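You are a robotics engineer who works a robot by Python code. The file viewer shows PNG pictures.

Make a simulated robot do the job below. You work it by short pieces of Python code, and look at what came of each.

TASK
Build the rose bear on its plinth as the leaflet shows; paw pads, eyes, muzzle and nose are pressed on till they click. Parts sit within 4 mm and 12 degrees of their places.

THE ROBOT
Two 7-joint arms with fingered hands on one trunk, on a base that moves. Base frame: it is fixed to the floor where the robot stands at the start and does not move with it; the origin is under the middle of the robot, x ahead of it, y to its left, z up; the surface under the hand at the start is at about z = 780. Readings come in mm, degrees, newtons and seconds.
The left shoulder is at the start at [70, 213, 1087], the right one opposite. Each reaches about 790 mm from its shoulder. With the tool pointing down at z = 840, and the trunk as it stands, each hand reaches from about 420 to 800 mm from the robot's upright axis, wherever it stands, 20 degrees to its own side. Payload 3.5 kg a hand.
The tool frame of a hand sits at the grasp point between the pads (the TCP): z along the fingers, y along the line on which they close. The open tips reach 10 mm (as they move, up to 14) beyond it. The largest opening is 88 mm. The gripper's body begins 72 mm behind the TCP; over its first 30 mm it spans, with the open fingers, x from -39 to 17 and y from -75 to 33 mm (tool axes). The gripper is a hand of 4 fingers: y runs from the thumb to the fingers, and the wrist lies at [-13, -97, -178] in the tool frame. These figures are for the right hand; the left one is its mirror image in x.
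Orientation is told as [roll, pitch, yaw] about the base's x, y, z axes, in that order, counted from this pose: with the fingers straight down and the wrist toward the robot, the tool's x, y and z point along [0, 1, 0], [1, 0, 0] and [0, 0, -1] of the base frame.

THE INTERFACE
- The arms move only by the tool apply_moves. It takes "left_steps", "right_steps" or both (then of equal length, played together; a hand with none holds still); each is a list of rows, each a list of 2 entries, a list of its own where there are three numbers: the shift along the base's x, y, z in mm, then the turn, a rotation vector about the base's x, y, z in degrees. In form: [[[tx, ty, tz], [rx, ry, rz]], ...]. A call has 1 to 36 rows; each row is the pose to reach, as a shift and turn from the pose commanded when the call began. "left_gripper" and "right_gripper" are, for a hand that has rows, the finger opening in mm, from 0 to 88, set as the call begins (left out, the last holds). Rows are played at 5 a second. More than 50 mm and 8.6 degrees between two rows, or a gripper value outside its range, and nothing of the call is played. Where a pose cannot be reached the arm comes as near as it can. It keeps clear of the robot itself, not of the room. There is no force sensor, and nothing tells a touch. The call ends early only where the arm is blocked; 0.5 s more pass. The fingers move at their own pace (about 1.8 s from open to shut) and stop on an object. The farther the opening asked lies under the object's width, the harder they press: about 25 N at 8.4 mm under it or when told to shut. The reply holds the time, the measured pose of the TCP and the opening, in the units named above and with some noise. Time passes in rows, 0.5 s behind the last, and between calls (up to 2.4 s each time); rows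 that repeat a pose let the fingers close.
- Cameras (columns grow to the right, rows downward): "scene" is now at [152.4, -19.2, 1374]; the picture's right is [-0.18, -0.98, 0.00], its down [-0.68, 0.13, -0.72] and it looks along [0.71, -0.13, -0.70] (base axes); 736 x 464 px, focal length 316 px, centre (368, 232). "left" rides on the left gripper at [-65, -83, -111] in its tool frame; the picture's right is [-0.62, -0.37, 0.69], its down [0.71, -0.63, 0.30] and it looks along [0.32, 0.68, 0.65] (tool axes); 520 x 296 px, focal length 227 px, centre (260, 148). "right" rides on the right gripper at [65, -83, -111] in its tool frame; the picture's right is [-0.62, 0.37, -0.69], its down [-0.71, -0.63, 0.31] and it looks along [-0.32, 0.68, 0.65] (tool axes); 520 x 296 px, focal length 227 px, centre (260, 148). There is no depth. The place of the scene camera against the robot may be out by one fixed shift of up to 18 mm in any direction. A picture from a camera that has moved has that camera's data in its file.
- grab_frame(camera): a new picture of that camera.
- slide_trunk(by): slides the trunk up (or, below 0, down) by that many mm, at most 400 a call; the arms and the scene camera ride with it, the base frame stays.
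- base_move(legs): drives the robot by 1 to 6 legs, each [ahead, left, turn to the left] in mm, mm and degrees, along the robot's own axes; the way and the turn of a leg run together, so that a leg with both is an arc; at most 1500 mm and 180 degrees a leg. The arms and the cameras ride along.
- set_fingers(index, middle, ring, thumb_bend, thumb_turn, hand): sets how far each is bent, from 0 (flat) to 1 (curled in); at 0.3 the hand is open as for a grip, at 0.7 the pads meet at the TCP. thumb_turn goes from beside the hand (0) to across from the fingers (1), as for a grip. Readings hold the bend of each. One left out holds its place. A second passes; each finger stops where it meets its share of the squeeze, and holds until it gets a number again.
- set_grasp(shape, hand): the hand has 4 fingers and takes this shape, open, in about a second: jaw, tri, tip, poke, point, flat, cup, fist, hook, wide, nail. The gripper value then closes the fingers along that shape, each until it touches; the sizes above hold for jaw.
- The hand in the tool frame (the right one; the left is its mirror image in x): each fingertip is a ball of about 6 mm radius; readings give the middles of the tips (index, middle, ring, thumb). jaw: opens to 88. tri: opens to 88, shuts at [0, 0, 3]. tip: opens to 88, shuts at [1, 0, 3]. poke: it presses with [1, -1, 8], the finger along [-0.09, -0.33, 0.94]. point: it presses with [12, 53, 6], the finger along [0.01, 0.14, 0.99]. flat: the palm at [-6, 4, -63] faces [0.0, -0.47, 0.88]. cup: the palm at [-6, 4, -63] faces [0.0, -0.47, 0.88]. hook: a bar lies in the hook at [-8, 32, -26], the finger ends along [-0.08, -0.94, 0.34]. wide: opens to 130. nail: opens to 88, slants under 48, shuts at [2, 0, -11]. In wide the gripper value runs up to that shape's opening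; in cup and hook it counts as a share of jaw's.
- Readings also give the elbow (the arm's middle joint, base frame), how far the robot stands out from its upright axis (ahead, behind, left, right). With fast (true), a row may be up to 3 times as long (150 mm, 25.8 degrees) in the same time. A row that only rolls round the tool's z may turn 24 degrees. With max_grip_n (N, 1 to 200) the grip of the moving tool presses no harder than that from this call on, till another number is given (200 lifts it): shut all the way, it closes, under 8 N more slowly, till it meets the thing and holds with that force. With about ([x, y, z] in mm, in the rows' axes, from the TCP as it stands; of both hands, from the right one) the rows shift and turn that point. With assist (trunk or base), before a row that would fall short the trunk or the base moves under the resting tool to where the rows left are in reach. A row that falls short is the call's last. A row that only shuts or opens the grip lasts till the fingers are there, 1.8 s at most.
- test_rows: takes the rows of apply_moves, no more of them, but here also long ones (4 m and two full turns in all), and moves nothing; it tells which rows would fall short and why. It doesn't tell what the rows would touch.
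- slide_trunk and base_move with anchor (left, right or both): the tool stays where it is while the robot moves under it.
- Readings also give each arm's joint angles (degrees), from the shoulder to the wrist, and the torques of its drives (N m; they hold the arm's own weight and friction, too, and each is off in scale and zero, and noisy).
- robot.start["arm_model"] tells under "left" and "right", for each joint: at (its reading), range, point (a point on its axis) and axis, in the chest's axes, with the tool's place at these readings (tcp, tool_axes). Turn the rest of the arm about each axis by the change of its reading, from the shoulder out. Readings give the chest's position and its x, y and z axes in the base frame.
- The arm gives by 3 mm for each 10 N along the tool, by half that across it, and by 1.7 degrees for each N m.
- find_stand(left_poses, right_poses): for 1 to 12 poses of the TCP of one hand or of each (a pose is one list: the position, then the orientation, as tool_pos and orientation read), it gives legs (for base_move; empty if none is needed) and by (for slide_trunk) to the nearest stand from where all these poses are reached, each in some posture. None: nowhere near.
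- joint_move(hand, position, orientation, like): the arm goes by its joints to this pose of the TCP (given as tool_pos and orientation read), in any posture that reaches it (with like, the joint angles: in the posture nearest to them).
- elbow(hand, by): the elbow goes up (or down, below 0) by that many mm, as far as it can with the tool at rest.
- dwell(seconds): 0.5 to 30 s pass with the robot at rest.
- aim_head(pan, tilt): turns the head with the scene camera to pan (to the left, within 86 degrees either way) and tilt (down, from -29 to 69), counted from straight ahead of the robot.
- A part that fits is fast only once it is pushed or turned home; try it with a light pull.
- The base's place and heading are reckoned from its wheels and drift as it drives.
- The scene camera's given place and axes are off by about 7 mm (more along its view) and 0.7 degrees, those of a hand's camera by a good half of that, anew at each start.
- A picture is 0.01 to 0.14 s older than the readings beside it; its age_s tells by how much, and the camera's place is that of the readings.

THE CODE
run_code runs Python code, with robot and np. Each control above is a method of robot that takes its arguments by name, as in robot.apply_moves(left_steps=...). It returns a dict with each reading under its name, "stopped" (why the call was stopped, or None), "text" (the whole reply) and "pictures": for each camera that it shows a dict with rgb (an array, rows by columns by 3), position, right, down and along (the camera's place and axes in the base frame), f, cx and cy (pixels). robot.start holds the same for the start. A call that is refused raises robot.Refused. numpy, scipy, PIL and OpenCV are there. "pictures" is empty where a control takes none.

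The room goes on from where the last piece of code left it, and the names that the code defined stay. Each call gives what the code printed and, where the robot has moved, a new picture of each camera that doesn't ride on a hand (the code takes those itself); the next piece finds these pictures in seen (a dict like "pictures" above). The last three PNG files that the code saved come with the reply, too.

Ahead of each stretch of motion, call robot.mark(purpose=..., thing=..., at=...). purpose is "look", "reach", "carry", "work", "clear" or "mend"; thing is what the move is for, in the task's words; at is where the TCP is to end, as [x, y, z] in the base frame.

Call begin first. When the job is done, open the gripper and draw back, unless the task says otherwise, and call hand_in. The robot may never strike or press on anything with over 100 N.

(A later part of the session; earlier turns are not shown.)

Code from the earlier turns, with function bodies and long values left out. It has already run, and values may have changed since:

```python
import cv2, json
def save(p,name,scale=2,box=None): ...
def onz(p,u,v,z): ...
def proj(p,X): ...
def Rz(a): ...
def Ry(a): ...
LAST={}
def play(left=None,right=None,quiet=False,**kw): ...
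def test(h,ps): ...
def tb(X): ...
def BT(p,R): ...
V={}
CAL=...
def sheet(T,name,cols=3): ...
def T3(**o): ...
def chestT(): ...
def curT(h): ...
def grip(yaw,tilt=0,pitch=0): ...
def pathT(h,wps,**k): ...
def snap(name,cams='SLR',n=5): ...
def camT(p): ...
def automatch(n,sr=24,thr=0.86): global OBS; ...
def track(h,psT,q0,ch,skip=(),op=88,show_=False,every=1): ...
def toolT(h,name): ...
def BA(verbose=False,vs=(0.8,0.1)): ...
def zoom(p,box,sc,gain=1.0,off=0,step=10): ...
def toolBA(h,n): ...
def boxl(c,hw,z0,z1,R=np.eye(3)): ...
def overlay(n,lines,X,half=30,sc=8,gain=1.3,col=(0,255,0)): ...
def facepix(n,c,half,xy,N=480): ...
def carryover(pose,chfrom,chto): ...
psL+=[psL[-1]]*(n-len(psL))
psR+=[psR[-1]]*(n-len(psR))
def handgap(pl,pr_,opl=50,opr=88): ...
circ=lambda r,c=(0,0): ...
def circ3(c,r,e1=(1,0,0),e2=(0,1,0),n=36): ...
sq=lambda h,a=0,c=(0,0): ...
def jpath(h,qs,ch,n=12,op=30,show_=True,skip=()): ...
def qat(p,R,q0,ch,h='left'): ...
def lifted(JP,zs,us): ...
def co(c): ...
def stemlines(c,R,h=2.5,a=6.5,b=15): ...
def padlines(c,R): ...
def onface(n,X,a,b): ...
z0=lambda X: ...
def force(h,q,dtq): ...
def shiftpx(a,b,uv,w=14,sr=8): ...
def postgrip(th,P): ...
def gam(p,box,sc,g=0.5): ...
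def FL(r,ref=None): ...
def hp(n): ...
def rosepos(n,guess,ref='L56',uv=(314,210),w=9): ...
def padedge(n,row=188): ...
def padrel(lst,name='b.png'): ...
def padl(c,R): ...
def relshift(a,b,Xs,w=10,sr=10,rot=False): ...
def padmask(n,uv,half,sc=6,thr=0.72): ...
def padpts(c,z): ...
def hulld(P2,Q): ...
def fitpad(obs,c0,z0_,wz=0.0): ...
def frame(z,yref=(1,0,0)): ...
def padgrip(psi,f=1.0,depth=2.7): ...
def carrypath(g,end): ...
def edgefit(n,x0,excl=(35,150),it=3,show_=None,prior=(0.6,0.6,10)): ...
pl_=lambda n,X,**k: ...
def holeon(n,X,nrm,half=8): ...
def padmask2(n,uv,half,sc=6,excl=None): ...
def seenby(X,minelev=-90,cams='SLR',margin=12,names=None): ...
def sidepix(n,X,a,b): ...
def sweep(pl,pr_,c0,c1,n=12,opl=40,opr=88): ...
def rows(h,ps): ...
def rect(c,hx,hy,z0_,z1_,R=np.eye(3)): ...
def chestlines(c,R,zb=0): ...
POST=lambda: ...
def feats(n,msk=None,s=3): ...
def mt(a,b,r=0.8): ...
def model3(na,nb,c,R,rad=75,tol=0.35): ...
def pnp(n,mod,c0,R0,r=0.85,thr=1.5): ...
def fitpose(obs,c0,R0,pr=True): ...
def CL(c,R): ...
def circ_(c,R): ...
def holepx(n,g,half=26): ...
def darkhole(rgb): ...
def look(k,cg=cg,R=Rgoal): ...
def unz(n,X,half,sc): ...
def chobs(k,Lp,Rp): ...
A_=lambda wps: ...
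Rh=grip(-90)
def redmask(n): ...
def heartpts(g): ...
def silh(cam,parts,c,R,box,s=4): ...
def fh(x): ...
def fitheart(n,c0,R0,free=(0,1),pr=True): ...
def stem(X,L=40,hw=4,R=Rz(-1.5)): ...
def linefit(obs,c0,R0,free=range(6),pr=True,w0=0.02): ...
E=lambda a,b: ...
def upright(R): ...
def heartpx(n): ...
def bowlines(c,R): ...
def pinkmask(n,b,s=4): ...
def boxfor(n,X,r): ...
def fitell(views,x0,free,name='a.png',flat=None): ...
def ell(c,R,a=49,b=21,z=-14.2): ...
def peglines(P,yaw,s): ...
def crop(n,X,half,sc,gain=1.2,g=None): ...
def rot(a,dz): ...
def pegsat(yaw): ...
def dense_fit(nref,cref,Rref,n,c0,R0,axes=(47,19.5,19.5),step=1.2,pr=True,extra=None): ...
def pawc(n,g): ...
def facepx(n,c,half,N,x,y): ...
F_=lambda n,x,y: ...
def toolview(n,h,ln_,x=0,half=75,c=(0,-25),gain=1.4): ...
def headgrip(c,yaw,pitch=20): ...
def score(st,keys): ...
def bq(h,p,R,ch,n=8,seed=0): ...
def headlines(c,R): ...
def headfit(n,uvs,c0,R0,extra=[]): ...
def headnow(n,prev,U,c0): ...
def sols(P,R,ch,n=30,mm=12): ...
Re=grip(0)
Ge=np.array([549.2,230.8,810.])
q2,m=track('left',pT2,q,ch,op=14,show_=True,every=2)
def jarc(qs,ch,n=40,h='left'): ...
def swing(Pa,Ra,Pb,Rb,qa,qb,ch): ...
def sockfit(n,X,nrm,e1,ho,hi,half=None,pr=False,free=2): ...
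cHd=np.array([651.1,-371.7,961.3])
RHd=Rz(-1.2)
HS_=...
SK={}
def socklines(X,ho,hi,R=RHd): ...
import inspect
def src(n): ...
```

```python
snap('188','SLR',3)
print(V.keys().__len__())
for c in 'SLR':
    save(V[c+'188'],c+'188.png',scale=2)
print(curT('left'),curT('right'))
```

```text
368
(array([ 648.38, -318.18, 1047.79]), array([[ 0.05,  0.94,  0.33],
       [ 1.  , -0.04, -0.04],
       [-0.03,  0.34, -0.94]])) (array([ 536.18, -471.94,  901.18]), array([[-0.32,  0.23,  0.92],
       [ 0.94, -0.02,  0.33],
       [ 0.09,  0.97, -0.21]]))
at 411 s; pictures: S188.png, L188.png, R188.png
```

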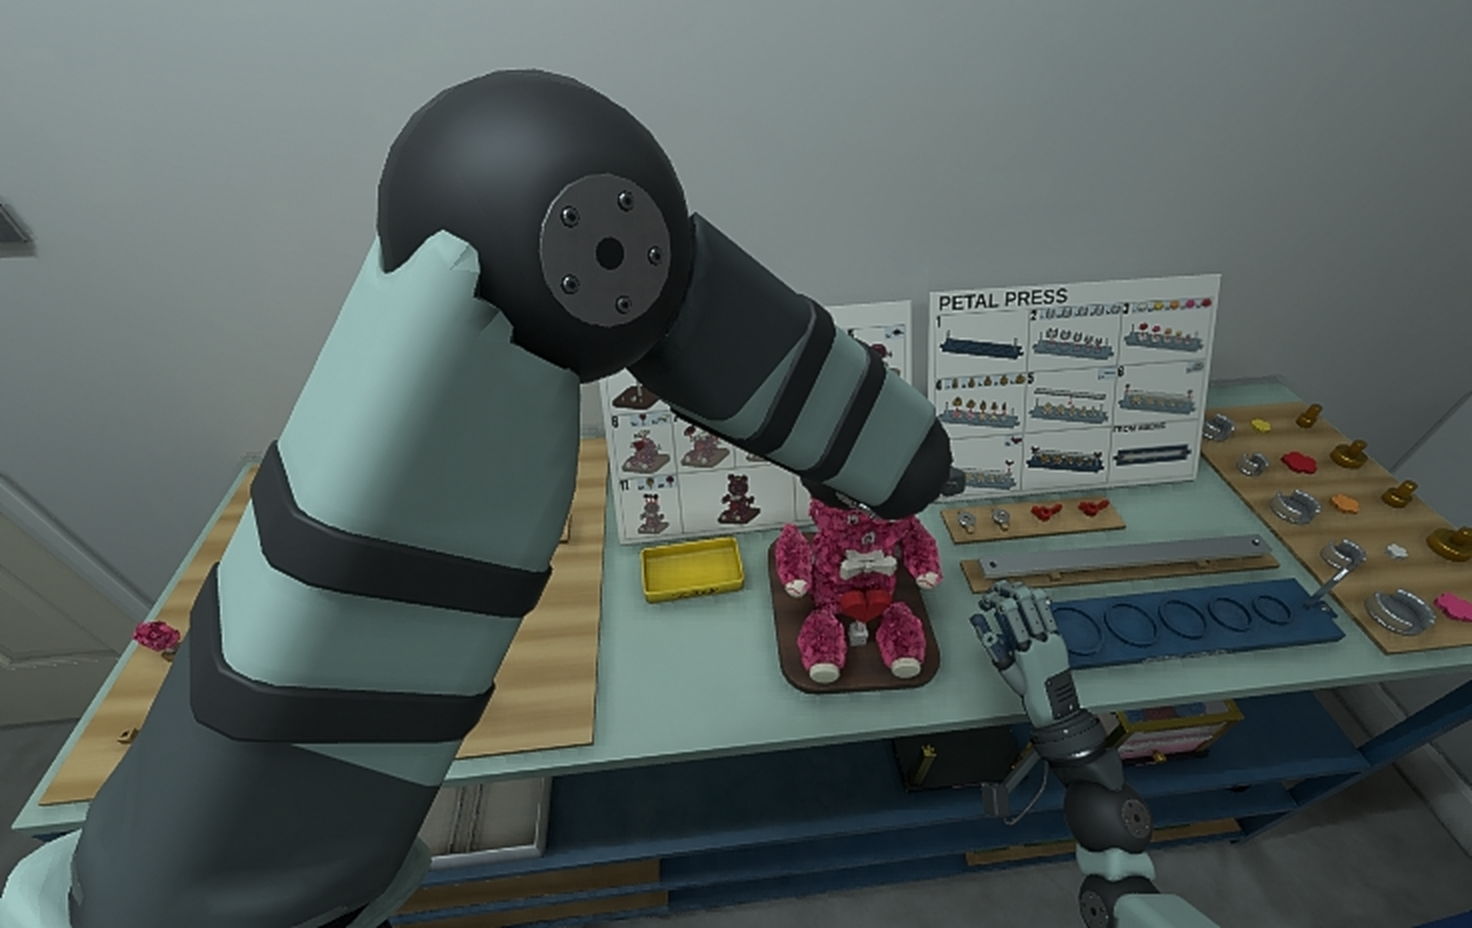

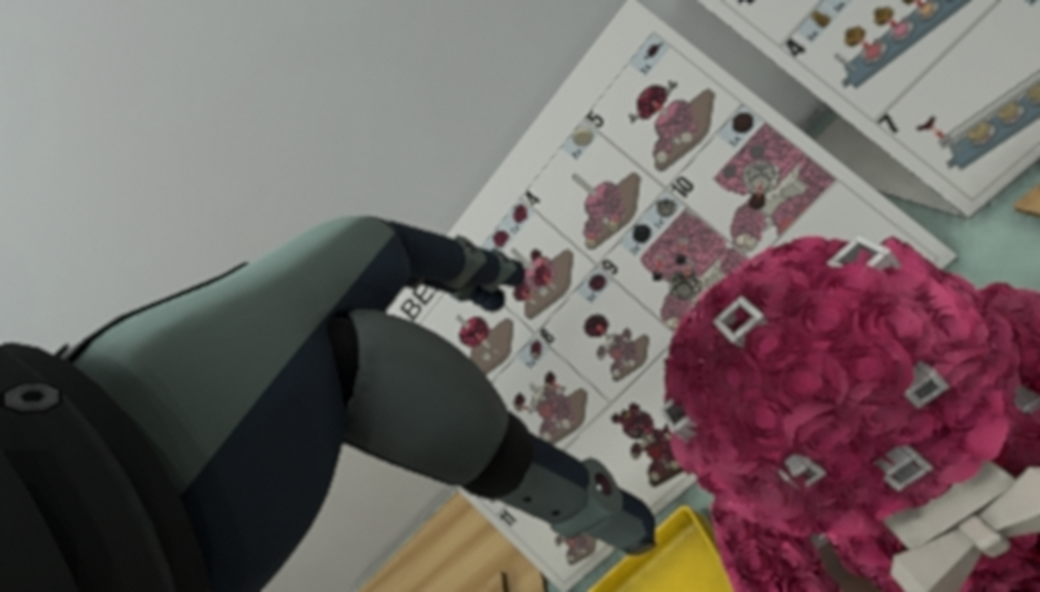

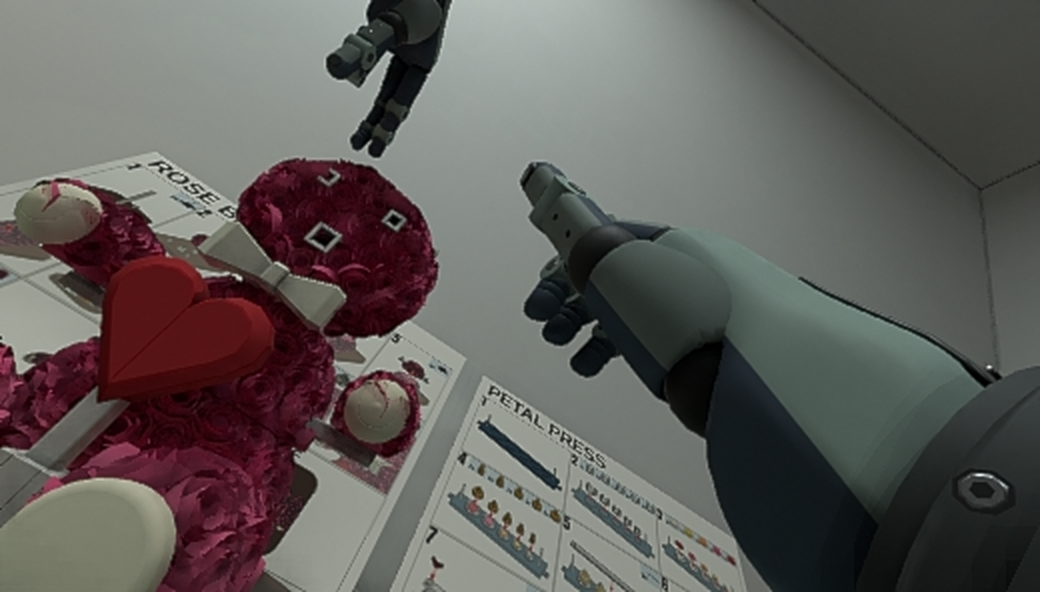

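```python
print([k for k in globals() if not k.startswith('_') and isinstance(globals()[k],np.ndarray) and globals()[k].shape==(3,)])
ch=chestT()
Rh=grip(0,0,60);Ph=A_([556,-408,835])
psR=pathT('right',[((535,-440,880),grip(8,0,68)),(Ph,Rh)],step=22,astep=5,blend=1)
print(len(psR),test('right',psR))
q,m=track('right',[BT(*p) for p in psR],LAST['right_joint angles'],ch,show_=True);print(m)
Ge=A_([549.2,230.8,810]);Re=grip(0)
psL=pathT('left',[((668,-200,1040),grip(0,0,15)),((660,-40,990),grip(0,0,8)),((570,200,890),Re),(Ge+[0,0,42],Re)],step=42,astep=6,blend=1.5)
print(len(psL),test('left',psL))
q,m=track('left',[BT(*p) for p in psL],LAST['left_joint angles'],ch,show_=True,op=60);print(m)
```

```text
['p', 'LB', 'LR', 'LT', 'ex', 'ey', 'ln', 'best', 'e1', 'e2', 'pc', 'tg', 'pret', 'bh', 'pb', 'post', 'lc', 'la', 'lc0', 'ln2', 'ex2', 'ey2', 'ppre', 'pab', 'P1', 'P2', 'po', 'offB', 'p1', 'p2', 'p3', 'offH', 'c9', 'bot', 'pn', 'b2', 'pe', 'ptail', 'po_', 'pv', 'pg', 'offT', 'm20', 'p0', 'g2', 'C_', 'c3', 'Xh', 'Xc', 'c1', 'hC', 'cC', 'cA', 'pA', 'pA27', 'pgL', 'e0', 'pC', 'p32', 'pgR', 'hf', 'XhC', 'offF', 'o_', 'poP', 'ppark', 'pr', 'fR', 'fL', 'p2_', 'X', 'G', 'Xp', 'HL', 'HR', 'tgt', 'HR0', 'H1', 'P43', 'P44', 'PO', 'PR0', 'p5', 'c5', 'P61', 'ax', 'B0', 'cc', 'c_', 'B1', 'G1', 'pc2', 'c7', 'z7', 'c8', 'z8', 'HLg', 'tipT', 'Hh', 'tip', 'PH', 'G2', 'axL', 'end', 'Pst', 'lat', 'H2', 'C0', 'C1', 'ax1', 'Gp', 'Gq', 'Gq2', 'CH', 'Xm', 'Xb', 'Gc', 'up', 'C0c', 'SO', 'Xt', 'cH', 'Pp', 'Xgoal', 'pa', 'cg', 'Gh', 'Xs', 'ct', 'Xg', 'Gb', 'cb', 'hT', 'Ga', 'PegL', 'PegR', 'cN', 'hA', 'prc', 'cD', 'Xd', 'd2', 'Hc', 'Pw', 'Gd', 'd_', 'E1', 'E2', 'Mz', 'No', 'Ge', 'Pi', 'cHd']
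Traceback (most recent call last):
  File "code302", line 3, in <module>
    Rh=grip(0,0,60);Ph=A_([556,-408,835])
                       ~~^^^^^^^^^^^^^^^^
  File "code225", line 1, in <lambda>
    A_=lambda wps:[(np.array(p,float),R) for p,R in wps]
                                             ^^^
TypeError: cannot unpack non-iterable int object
at 411 s; pictures: none, as the robot has not moved
```

```python
N_=lambda *a:np.array(a,float)
ch=chestT()
Rh=grip(0,0,60);Ph=N_(556,-408,835)
psR=pathT('right',[((535,-440,880),grip(8,0,68)),(Ph,Rh)],step=22,astep=5,blend=1)
print(len(psR),test('right',psR))
q,m=track('right',[BT(*p) for p in psR],LAST['right_joint angles'],ch,show_=True);print(m)
Ge=N_(549.2,230.8,810);Re=grip(0)
psL=pathT('left',[((668,-200,1040),grip(0,0,15)),((660,-40,990),grip(0,0,8)),((570,200,890),Re),(Ge+[0,0,42],Re)],step=42,astep=6,blend=1.5)
print(len(psL),test('left',psL))
q,m=track('left',[BT(*p) for p in psL],LAST['left_joint angles'],ch,show_=True,op=60);print(m)
```

```text
8 every row is in reach
right fingertips at the last pose, as now bent (base frame): [[505.0, -464.0, 865.0], [510.0, -481.0, 866.0], [503.0, -495.0, 865.0], [496.0, -430.0, 888.0]]
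0 [ 536. -467.  898.] [  42.   24.   86.   61.  -59.  -25. -103.] 0.0 [('legR', 30), ('padR', 38)] [('table', 84)] 170
1 [ 536. -458.  892.] [  39.   26.   93.   69.  -50.  -23. -114.] 0.0 [('legR', 23), ('padR', 29)] [('table', 91)] 171
2 [ 536. -449.  885.] [  39.   27.   91.   73.  -50.  -17. -120.] 0.0 [('legR', 17), ('padR', 18)] [('table', 96)] 172
3 [ 538. -439.  876.] [  39.   26.   90.   75.  -50.  -12. -124.] 0.0 [('padR', 7), ('legR', 9)] [('table', 97)] 170
4 [ 543. -430.  865.] [  40.   24.   86.   75.  -52.   -6. -125.] 0.0 [('padR', -6), ('legR', 2)] [('table', 95)] 166
5 [ 548. -420.  851.] [  39.   22.   87.   74.  -51.   -1. -128.] 0.0 [('padR', -11), ('legR', -1)] [('table', 89)] 157
6 [ 554. -412.  840.] [  38.   19.   87.   73.  -51.    1. -129.] 0.0 [('plinth', -10), ('padR', -10)] [('table', 83)] 149
7 [ 556. -408.  835.] [  38.   18.   87.   72.  -51.    3. -130.] 0.0 [('plinth', -15), ('padR', -9)] [('table', 80)] 145
[ -0.  25. -15.  80. 145.]
17 every row is in reach
left fingertips at the last pose, as now bent (base frame): [[619.0, 152.0, 850.0], [621.0, 167.0, 849.0], [567.0, 186.0, 898.0], [521.0, 170.0, 851.0]]
0 [ 652. -297. 1046.] [135.   6.  35. 106.  61.  18.  30.] 0.0 [('head', 49), ('post', 103)] [('head', 183)] 140
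1 [ 657. -258. 1042.] [139.   9.  30. 112.  56.  18.  30.] 0.0 [('head', 75), ('armL', 118)] [('head', 193)] 142
2 [ 661. -220. 1037.] [141.  15.  26. 116.  54.  20.  27.] 0.0 [('head', 106), ('armL', 130)] [('head', 206)] 155
3 [ 664. -182. 1030.] [143.  21.  23. 120.  52.  22.  22.] 0.0 [('head', 139), ('armL', 147)] [('head', 223)] 171
4 [ 664. -144. 1021.] [146.  27.  18. 123.  49.  25.  17.] 0.0 [('armL', 168), ('head', 172)] [('head', 242)] 188
5 [ 662. -107. 1010.] [148.  37.  16. 125.  49.  28.   9.] 0.0 [('leaflet', 180), ('tray', 185)] [('head', 264)] 217
6 [658. -70. 998.] [150.  53.  19. 127.  56.  31.  -2.] 0.0 [('leaflet', 179), ('tray', 179)] [('head', 288)] 245
7 [651. -34. 986.] [153.  70.  22. 127.  64.  34. -14.] 0.0 [('tray', 181), ('leaflet', 184)] [('front', 296)] 261
8 [642.   1. 972.] [157.  90.  27. 128.  75.  37. -27.] 0.0 [('front', 164), ('table', 173)] [('front', 279)] 268
9 [631.  36. 958.] [144. 103.  46. 127.  79.  38. -39.] 0.0 [('front', 141), ('crown', 142)] [('front', 266)] 260
10 [619.  70. 944.] [134. 112.  57. 127.  76.  37. -50.] 0.0 [('crown', 113), ('front', 122)] [('muz', 250)] 250
11 [606. 104. 930.] [124. 118.  65. 126.  69.  34. -60.] 0.0 [('crown', 90), ('muz', 102)] [('muz', 234)] 241
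12 [593. 137. 914.] [113. 123.  70. 124.  60.  30. -69.] 0.0 [('crown', 73), ('muz', 79)] [('muz', 221)] 233
13 [579. 169. 897.] [102. 126.  72. 121.  49.  25. -75.] 0.0 [('muz', 64), ('crown', 66)] [('muz', 210)] 229
14 [566. 199. 877.] [ 92. 128.  71. 118.  37.  19. -80.] 0.0 [('front', 56), ('muz', 60)] [('muz', 201)] 226
15 [554. 221. 860.] [ 82. 128.  68. 115.  25.  15. -82.] 0.0 [('front', 45), ('table', 63)] [('front', 193)] 227
16 [549. 231. 852.] [ 72. 125.  68. 113.  16.  12. -80.] 0.0 [('front', 40), ('table', 55)] [('front', 188)] 230
[ -0.   5.  40. 183. 140.]
at 411 s; pictures: scene
```

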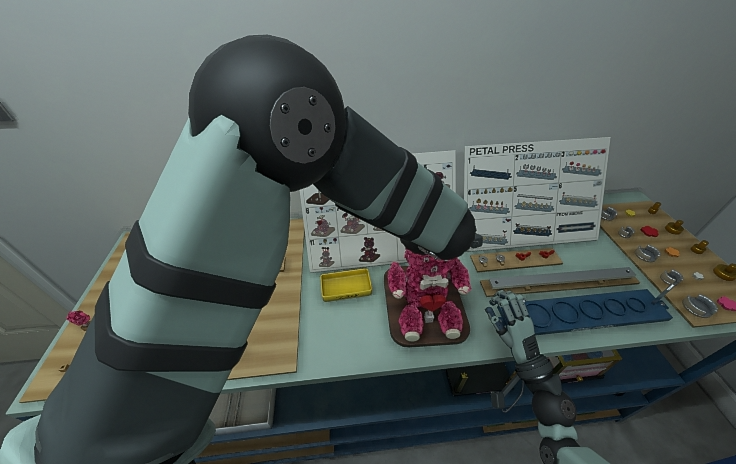

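```python
robot.mark(purpose='reach',thing='eye',at=tb(Ge+[0,0,42]).round().tolist())
Ph=N_(556,-408,838)
psR=pathT('right',[((535,-440,882),grip(8,0,68)),(Ph,Rh)],blend=1,n=14)
r=play(left=psL,right=psR,left_gripper=32)
snap('189','SLR',5)
for c in 'SLR':
    save(V[c+'189'],c+'189.png',scale=2)
print(r['left_fingertips'],r['right_fingertips'],r['right_joint torques'])
```

```text
left pos [571.8 165.6 851.6] rpy [0.0, 0.2, -6.7] err [ 1.48  0.85 -0.4 ] [0.02 0.2  0.1 ] open 31.9 
  q [149.7, 57.2, -73.4, 111.9, -43.9, 17.8, -50.2] elb [446.4, 126.9, 1300.5] tq [2.41, -11.68, -1.16, -1.7, -0.57, 0.2, 0.12]
right pos [ 501.  -471.   837.9] rpy [0.2, -60.0, -6.6] err [-0.44 -0.64 -0.1 ] [ 0.1  -0.01  0.37] open 40.1 
  q [45.9, 17.3, 71.5, 70.1, -59.8, 10.7, -121.0] elb [81.4, -543.7, 978.2] tq [9.71, -1.42, 4.03, 2.84, -1.28, -0.22, -0.03]
  t 415.0 chest [39.9, -157.3, 1189.2] base [39.6, -160.2, -37.8]
[[-7.7, 22.0, 2.7], [7.4, 22.2, 3.4], [21.1, -7.1, -46.6], [0.1, -24.0, 2.3]] [[6.7, 29.1, -13.9], [-9.2, 31.1, -8.0], [-24.2, 26.2, -12.7], [41.1, 41.1, -34.7]] [9.71, -1.42, 4.03, 2.84, -1.28, -0.22, -0.03]
at 415 s; pictures: scene, S189.png, L189.png, R189.png
```

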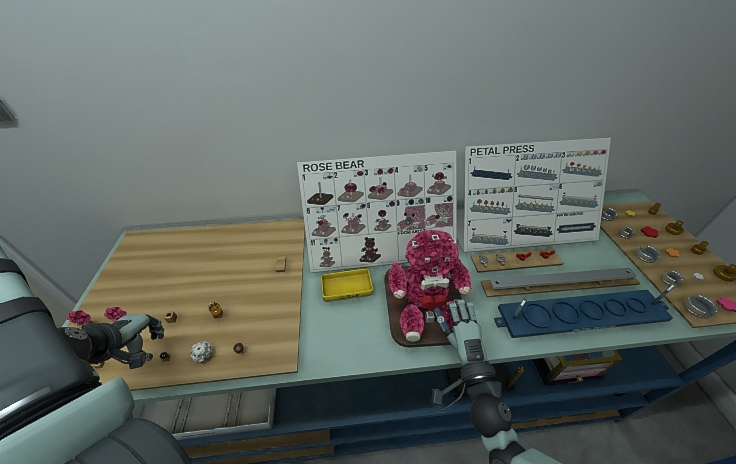

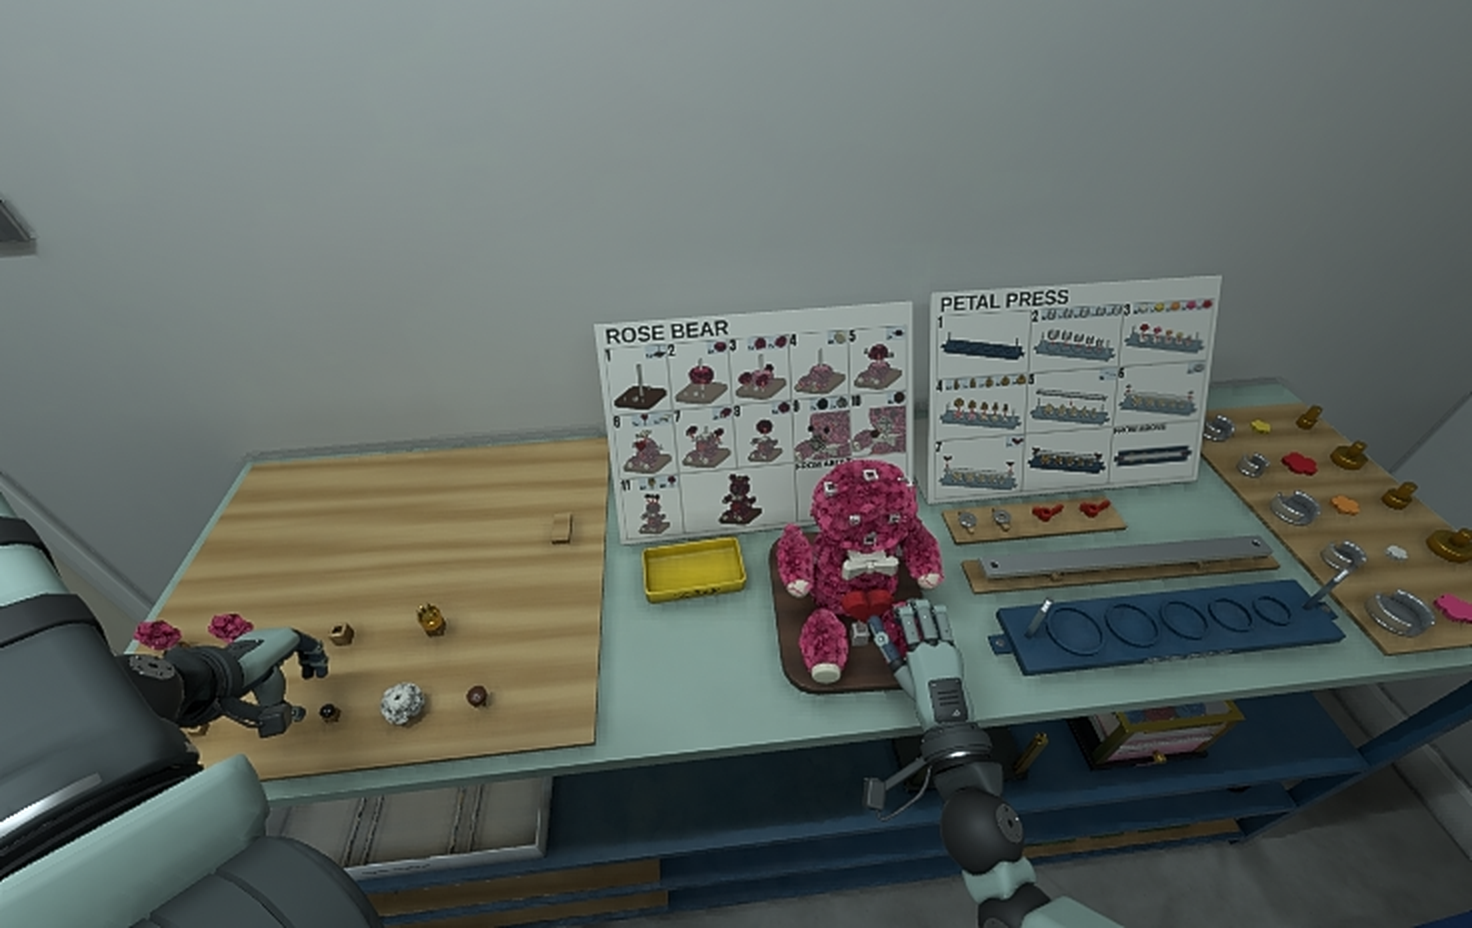

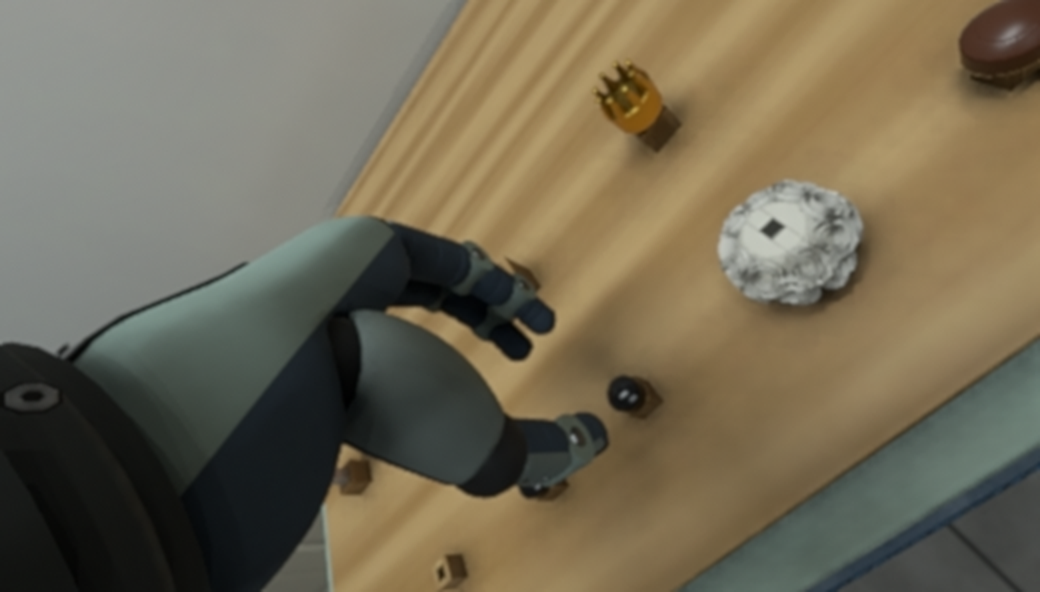

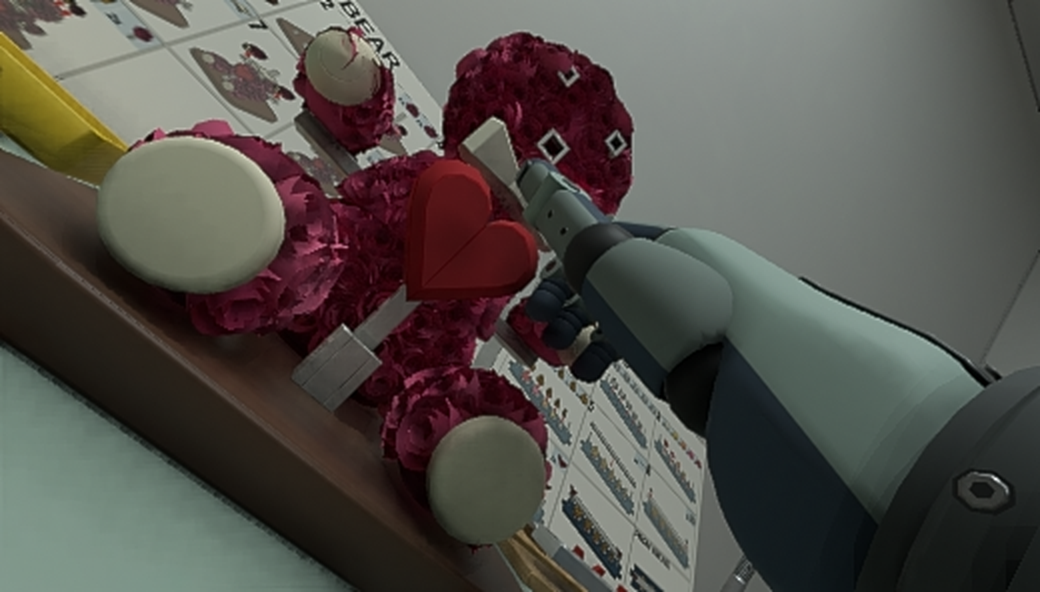

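```python
for n in ['S189','R189','L189']:
    try: print(n,automatch(n))
    except Exception as e: print(n,e)
BA()
print(CAL['view'].get('L189'),CAL['view'].get('R189'),CAL['view'].get('S189'))
def circ(c,r,R=np.eye(3),n=24):
    a=np.linspace(0,2*np.pi,n+1);P=np.array(c,float)+np.c_[r*np.cos(a),r*np.sin(a),0*a]@R.T
    return list(zip(P[:-1],P[1:]))
e=N_(549.2,230.8,0)
lines=circ(e+[0,0,803],7)+circ(e+[0,0,808.5],7)+rect(e,6,6,789.5,803)
T=[overlay(n,lines,e+[0,0,803],half=20,sc=12,gain=1.8) for n in ['L189','S189']]
sheet(T,'a.png',cols=2)
print(toolBA('left','L189'),toolT('left','L189')[0])
print(seenby(e+[0,0,803]))
```

```text
S189 201 201 shift px [ 0.28 -0.38]
S189 None
R189 31 26 shift px [-0.05 -0.78]
R189 None
L189 few 0
L189 None
None [-0.24 -0.41 -0.47 -0.    0.04 -0.06] [-0.56  0.45  0.11  0.03  0.03  0.02]
(array([548.77, 233.24, 852.  ]), array([[ 0.,  1., -0.],
       [ 1., -0., -0.],
       [-0., -0., -1.]])) [548.77 233.24 852.  ]
[('L170', 123, 76, 14), ('L171', 124, 76, 15), ('L169', 163, 80, 13), ('L189', 194, 58, 36), ('L41', 200, 55, -41), ('L148', 215, 58, -108), ('L147', 216, 58, -109), ('L38', 221, 56, -39), ('L146', 259, 64, -107), ('L149', 259, 65, -109), ('L17', 277, 54, -128), ('L37', 335, 68, -39), ('L0', 422, 55, 41), ('R1', 491, 25, 64), ('S6', 702, 52, 53), ('S89', 719, 47, 39), ('S93', 719, 47, 39), ('S88', 720, 47, 39), ('S2', 729, 47, 27), ('S3', 729, 47, 26), ('S0', 741, 50, 29), ('S5', 741, 49, 59), ('S4', 764, 45, 59), ('R38', 768, 9, 87), ('R42', 770, 9, 87), ('R43', 770, 9, 87), ('R44', 770, 9, 87), ('R45', 770, 9, 87), ('R46', 770, 9, 87), ('R47', 770, 9, 87), ('S101', 770, 43, 37), ('S119', 770, 43, 37), ('S80', 771, 43, 37), ('S87', 771, 43, 37), ('S98', 771, 43, 37), ('S99', 771, 43, 37), ('S106', 771, 43, 37), ('S38', 772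, 43, 37), ('S41', 772, 43, 37), ('S47', 773, 43, 37), ('S53', 773, 43, 37), ('S59', 773, 43, 37), ('S123', 773, 43, 37), ('S43', 774, 43, 37), ('S48', 774, 43, 37), ('S42', 775, 43, 37), ('S10', 785, 57, 53), ('S130', 785, 57, 53), ('S131', 785, 57, 53), ('S132', 785, 57, 53), ('S146', 785, 57, 52), ('S154', 785, 57, 53), ('S161', 785, 57, 53), ('S162', 785, 57, 53), ('S7', 786, 57, 53), ('S11', 786, 57, 53), ('S17', 786, 57, 53), ('S30', 786, 57, 53), ('S142', 786, 57, 53), ('S158', 786, 57, 53), ('S167', 786, 57, 53), ('S169', 786, 57, 52), ('S8', 787, 57, 53), ('S9', 787, 57, 53), ('S12', 787, 57, 53), ('S13', 787, 57, 53), ('S25', 787, 57, 53), ('S136', 787, 57, 53), ('S150', 787, 57, 53), ('S151', 787, 57, 53), ('S153', 787, 57, 53), ('S160', 787, 57, 53), ('S164', 787, 57, 53), ('S165', 787, 57, 53), ('S166', 787, 57, 53), ('S168', 787, 57, 53), ('S172', 787, 57, 53), ('S175', 787, 57, 53), ('S176', 787, 57, 53), ('S29', 788, 57, 53), ('S35', 789, 57, 53), ('R36', 800, 18, 87), ('S129', 863, 49, 37), ('S128', 864, 49, 37), ('S36', 868, 50, 37), ('S178', 870, 50, 50), ('S179', 870, 50, 50), ('S180', 870, 50, 50), ('S181', 870, 50, 50), ('S189', 870, 51, 49), ('S177', 872, 50, 50), ('S182', 872, 50, 50), ('S185', 872, 50, 50), ('S186', 872, 50, 50), ('S187', 872, 50, 50), ('S188', 872, 50, 50)]
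at 415 s; pictures: a.png
```

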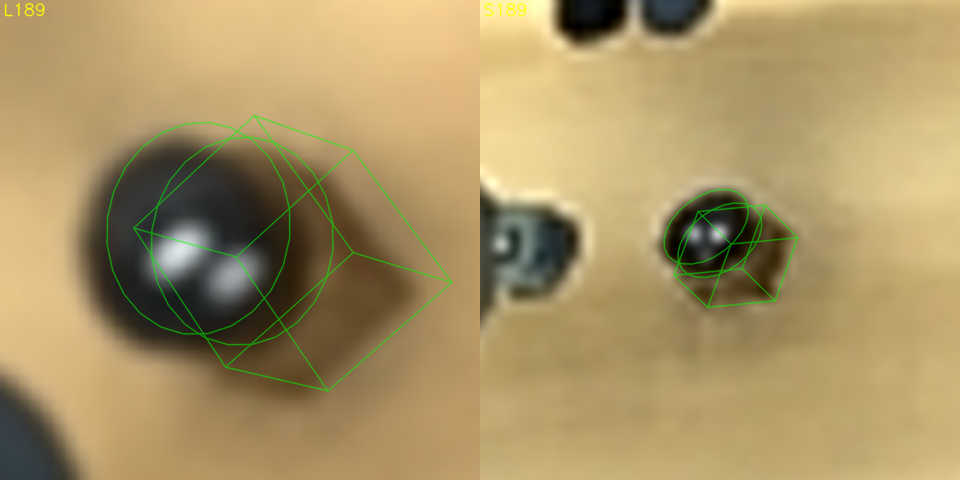

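```python
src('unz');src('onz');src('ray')
f=unz('L189',e+[0,0,803],20,12)
cam=camT(V['L189']);pt,Rt=toolBA('left','L189')
for uv,z in [((188,245),807.5),((415,290),789.5),((300,398),789.5)]:
    X=onz(cam,*f(*uv),z);print(X,X-pt)
print(LAST['left_fingertips'])
save(V['L171'],'b.png',scale=2)
```

```text
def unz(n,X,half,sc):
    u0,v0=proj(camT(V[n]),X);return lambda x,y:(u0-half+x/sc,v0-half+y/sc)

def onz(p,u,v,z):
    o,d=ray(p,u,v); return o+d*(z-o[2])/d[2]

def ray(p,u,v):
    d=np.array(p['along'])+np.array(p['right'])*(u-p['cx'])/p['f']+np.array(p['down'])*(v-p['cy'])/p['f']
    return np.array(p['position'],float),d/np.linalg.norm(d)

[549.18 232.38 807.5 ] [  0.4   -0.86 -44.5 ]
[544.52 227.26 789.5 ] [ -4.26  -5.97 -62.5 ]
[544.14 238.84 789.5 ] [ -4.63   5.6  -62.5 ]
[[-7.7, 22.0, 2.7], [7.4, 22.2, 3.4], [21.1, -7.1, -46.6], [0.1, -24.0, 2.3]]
at 415 s; pictures: b.png
```

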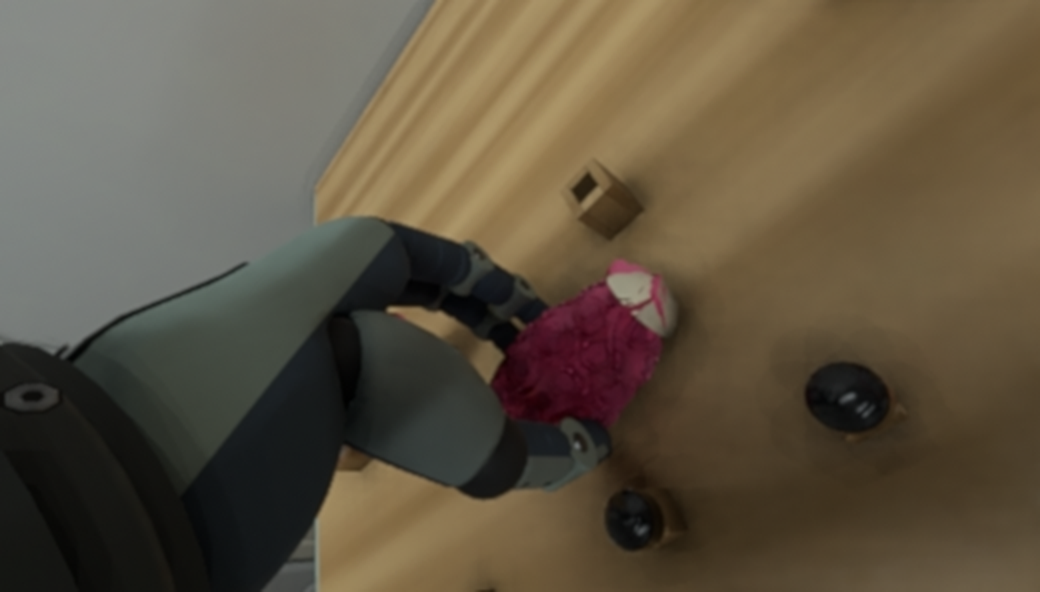

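```python
Ge=N_(551.0,230.3,809.5)
robot.mark(purpose='reach',thing='eye',at=tb(Ge).round().tolist())
r=play(left=pathT('left',[(Ge,Re)],step=14))
snap('190','L',5)
pt,Rt=toolT('left','L190');print(pt)
e=N_(549.5,232.3,0)
lines=circ(e+[0,0,803],7)+circ(e+[0,0,808.5],7)+rect(e,6,6,789.5,803)
for tp in r['left_fingertips']:
    c=pt+Rt@np.array(tp);lines+=circ(c,6)
T=[overlay('L190',lines,e+[0,0,803],half=45,sc=10,gain=1.8)]
sheet(T,'a.png',cols=1)
```

```text
left pos [571.9 164.  809.8] rpy [-0.1, 0.2, -6.7] err [-0.14 -0.03  0.3 ] [-0.08  0.21  0.09] open 31.9 
  q [147.4, 65.0, -67.0, 107.1, -40.0, 20.0, -52.4] elb [444.1, 149.0, 1265.8] tq [2.9, -12.36, -0.71, -0.76, -0.61, 0.33, 0.06]
  t 416.9 chest [40.0, -157.0, 1189.2] base [39.6, -160.2, -37.8]
[551.02 229.86 810.02]
at 417 s; pictures: scene, a.png
```

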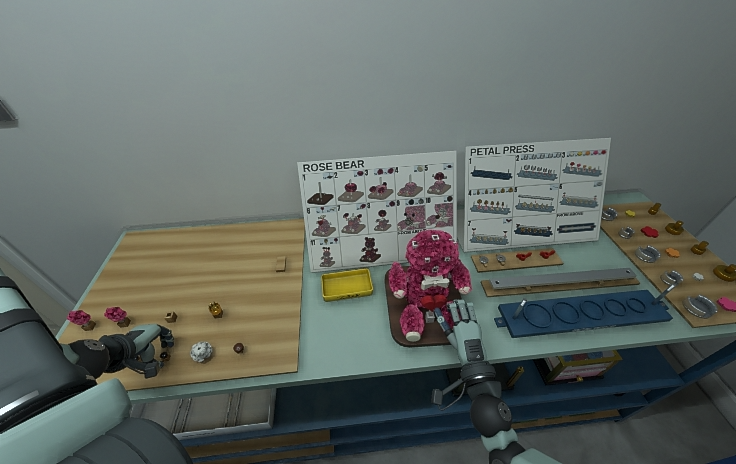

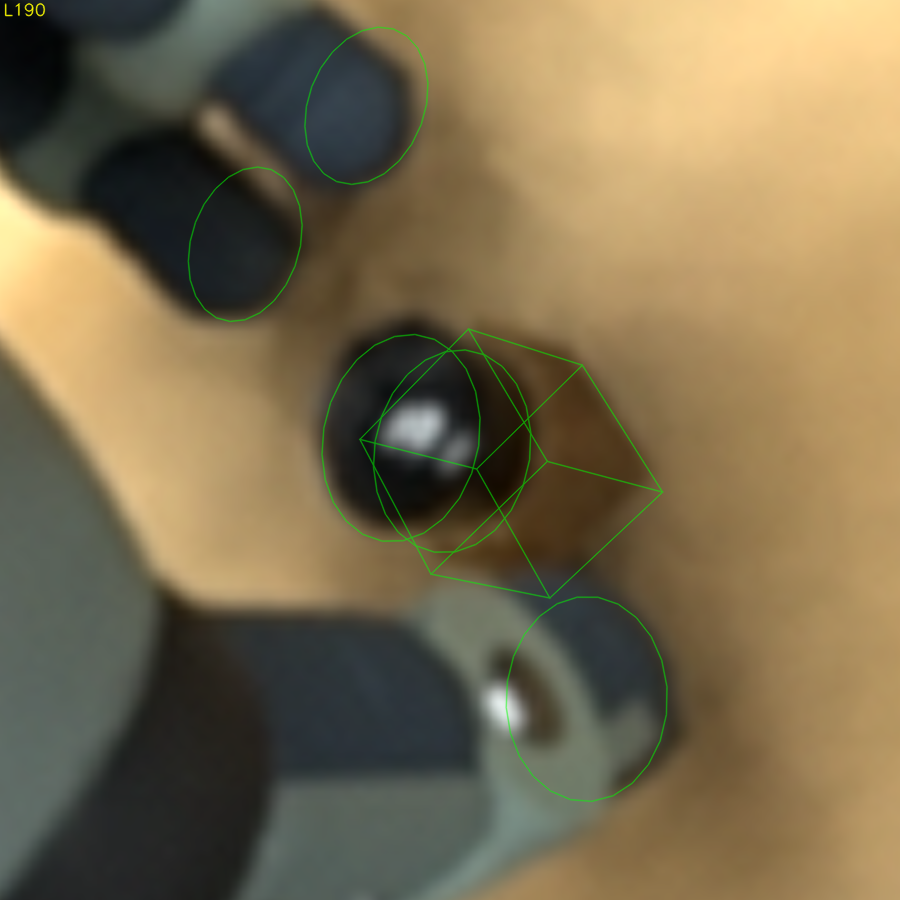

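```python
Ge=N_(551.2,231.8,809.5)
r=play(left=pathT('left',[(Ge,Re)],n=1)*5,left_gripper=0,max_grip_n=12)
print(r['left_fingertips'],r['left_bend'])
snap('191','L',5)
pt,Rt=toolT('left','L191');print(pt)
e=N_(550.2,231.8,0)
lines=circ(e+[0,0,803],7)+circ(e+[0,0,808.5],7)+rect(e,6,6,789.5,803)
for tp in r['left_fingertips']:
    c=pt+Rt@np.array(tp);lines+=circ(c,6)
T=[overlay('L191',lines,e+[0,0,803],half=45,sc=10,gain=1.8)]
sheet(T,'a.png',cols=1)
```

```text
left pos [573.4 164.6 809. ] rpy [0.0, 0.2, -6.7] err [ 0.98 -0.9  -0.5 ] [0.02 0.2  0.09] open 7.4 
  q [147.4, 65.1, -67.2, 106.8, -40.2, 19.8, -52.3] elb [444.1, 149.0, 1265.8] tq [2.44, -11.22, -1.04, -0.82, -0.61, 0.2, 0.05]
  t 418.4 chest [40.2, -157.0, 1189.2] base [39.6, -160.2, -37.8]
[[-6.6, 9.0, 3.1], [7.1, 6.4, 3.1], [20.9, -6.2, -48.4], [0.4, -11.2, 3.3]] [0.67, 0.69, 0.96, 0.65, 1.0]
[550.48 231.46 808.39]
at 418 s; pictures: scene, a.png
```

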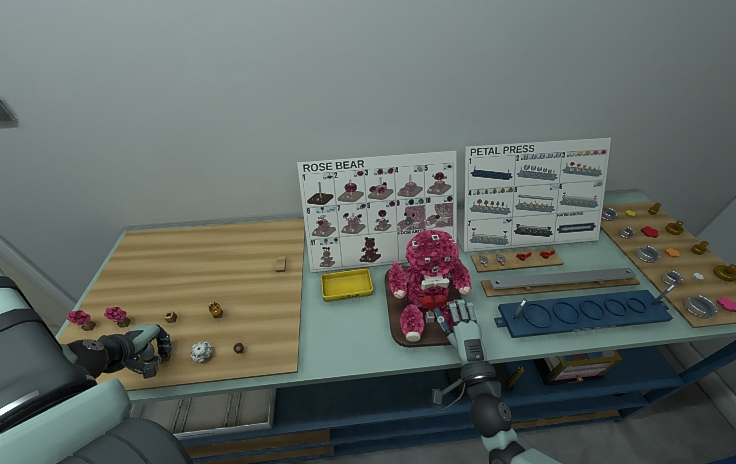

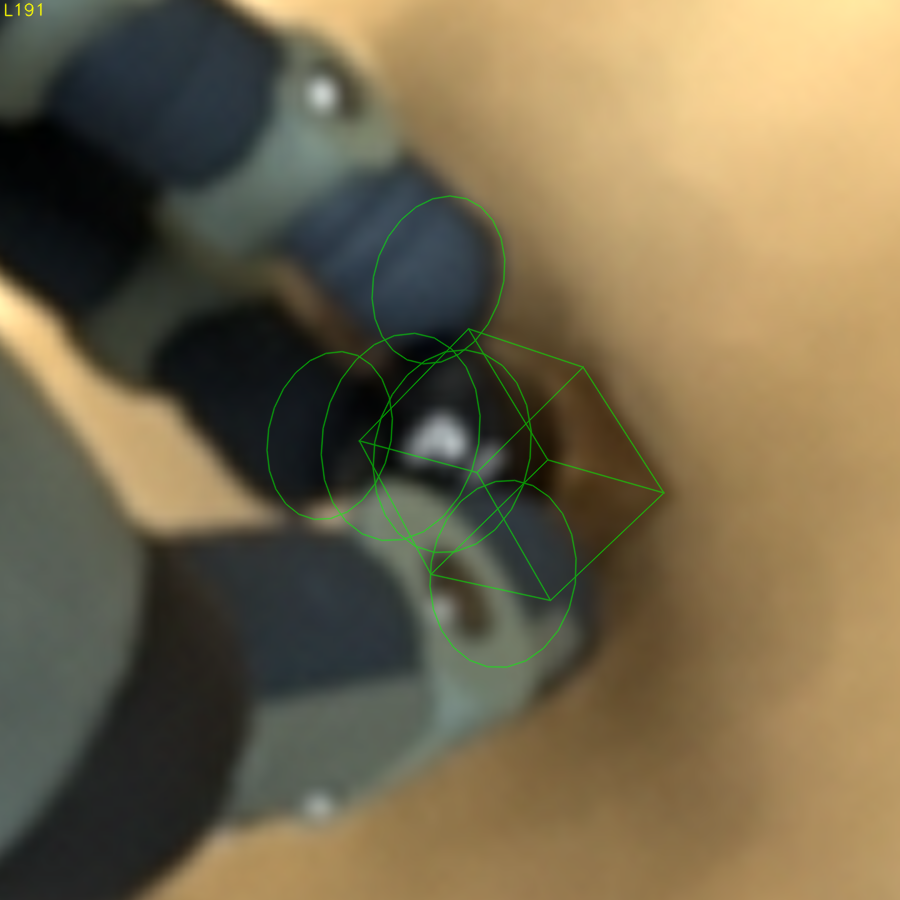

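```python
robot.mark(purpose='carry',thing='eye',at=tb(N_(585,-392,977)).round().tolist())
r=play(left=pathT('left',[(Ge+[-0.3,0,32],Re)],step=8))
print(r['left_fingertips'],r['left_bend'])
snap('192','SL',5)
pt,Rt=toolT('left','L192');print(pt)
def eyelines(c,R):  # c = centre of the eye's back face, R z = stem direction
    return circ(c,7,R)+circ(c-5.5*R[:,2],7,R)+rect(c,2.3,2.3,0,12,R) if False else circ(c,7,R)+circ(c-5.5*R[:,2],7,R)+boxl(c,R,2.3,0,12)
def boxl(c,R,h,z0,z1):
    P=[[np.array(c)+R@N_(a*h,b*h,z) for a,b in((1,1),(-1,1),(-1,-1),(1,-1))] for z in (z0,z1)]
    return [(Q[i],Q[(i+1)%4]) for Q in P for i in range(4)]+list(zip(*P))
c=pt+Rt@N_(-1.0,-0.5,6)
T=[overlay('L192',eyelines(c,Rt),c,half=30,sc=12,gain=1.8),overlay('S192',eyelines(c,Rt),c,half=20,sc=18,gain=1.8)]
sheet(T,'a.png',cols=2)
```

```text
left pos [572.3 164.5 842.1] rpy [-0.1, 0.2, -6.7] err [ 0.18 -1.03  0.6 ] [-0.08  0.21  0.09] open 8.0 
  q [148.2, 58.6, -71.4, 110.8, -43.3, 18.6, -50.2] elb [447.2, 130.7, 1294.2] tq [3.09, -11.2, -1.19, -1.43, -0.65, 0.24, 0.07]
  t 420.1 chest [39.9, -157.1, 1189.2] base [39.6, -160.2, -37.8]
[[-7.1, 10.2, 2.4], [7.9, 6.6, 2.8], [21.0, -4.1, -54.8], [0.2, -11.1, 1.9]] [0.66, 0.7, 1.0, 0.65, 1.0]
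[551.59 229.95 840.73]
at 420 s; pictures: scene, a.png
```

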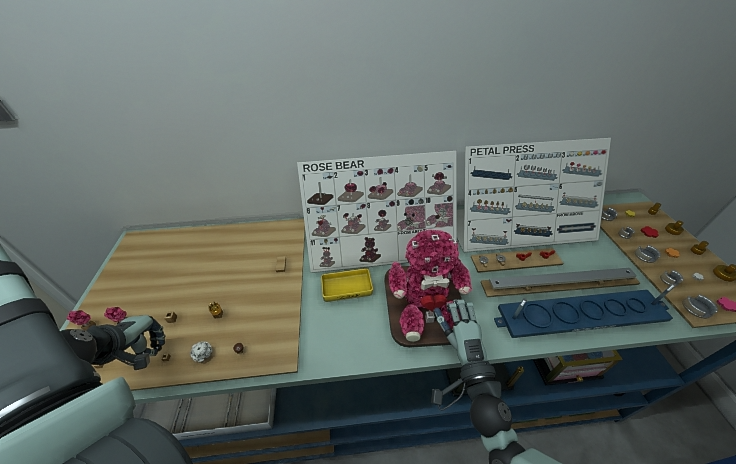

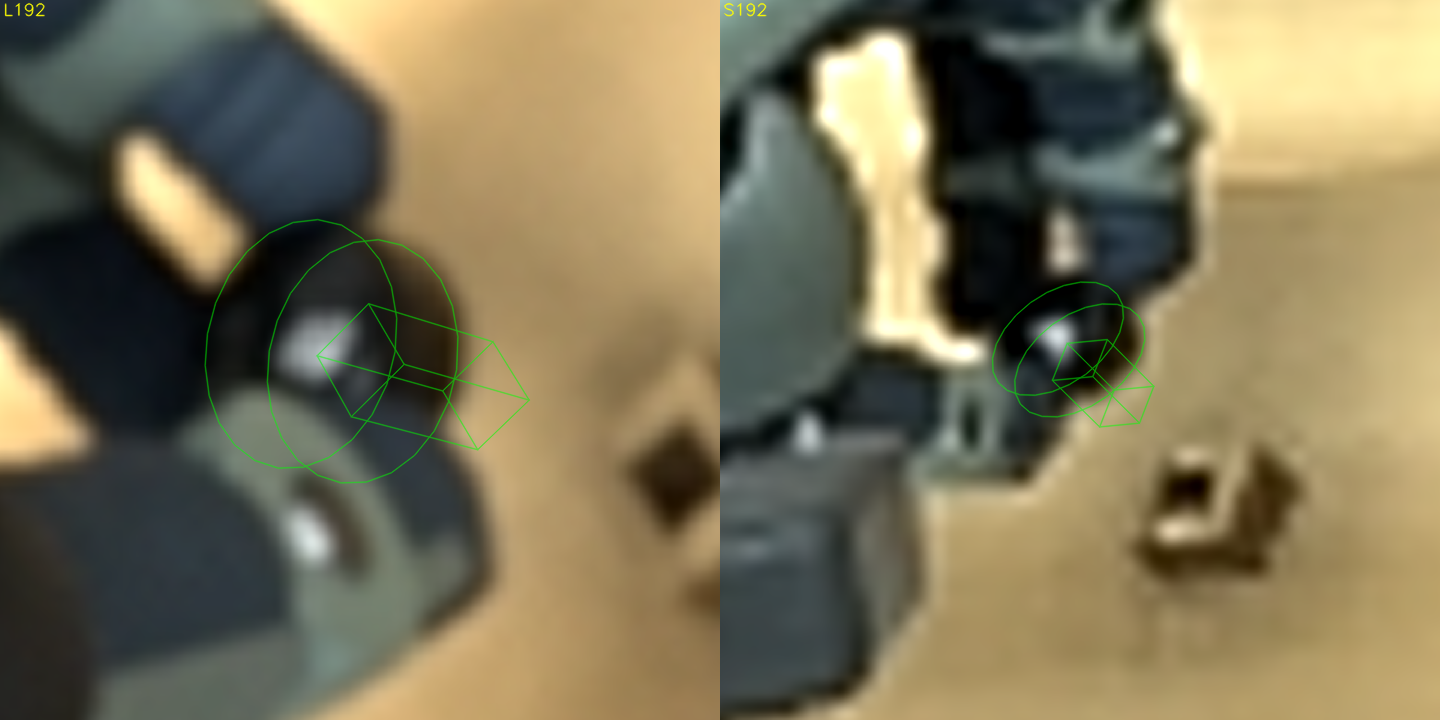

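```python
snap('193','SL',15)
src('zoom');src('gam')
u,v=proj(camT(V['L193']),c);print(u,v)
a=zoom(V['L193'],(u-25,v-25,u+25,v+25),14,2.2,step=1000)
b=zoom(V['L190'],(u-25,v-25,u+25,v+25),14,2.2,step=1000)
sheet([a,b],'a.png',cols=2)
us,vs=proj(camT(V['S193']),c)
sheet([zoom(V['S193'],(us-20,vs-20,us+20,vs+20),18,1.6,step=1000)],'b.png',cols=1)
```

```text
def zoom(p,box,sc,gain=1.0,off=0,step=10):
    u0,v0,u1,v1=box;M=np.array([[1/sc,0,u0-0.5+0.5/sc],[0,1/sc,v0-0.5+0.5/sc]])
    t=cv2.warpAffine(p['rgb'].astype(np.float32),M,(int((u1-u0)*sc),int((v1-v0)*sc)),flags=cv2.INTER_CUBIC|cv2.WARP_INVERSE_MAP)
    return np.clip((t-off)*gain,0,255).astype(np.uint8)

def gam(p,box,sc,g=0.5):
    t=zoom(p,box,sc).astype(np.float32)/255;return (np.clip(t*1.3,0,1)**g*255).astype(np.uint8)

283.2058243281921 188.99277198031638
at 420 s; pictures: a.png, b.png
```

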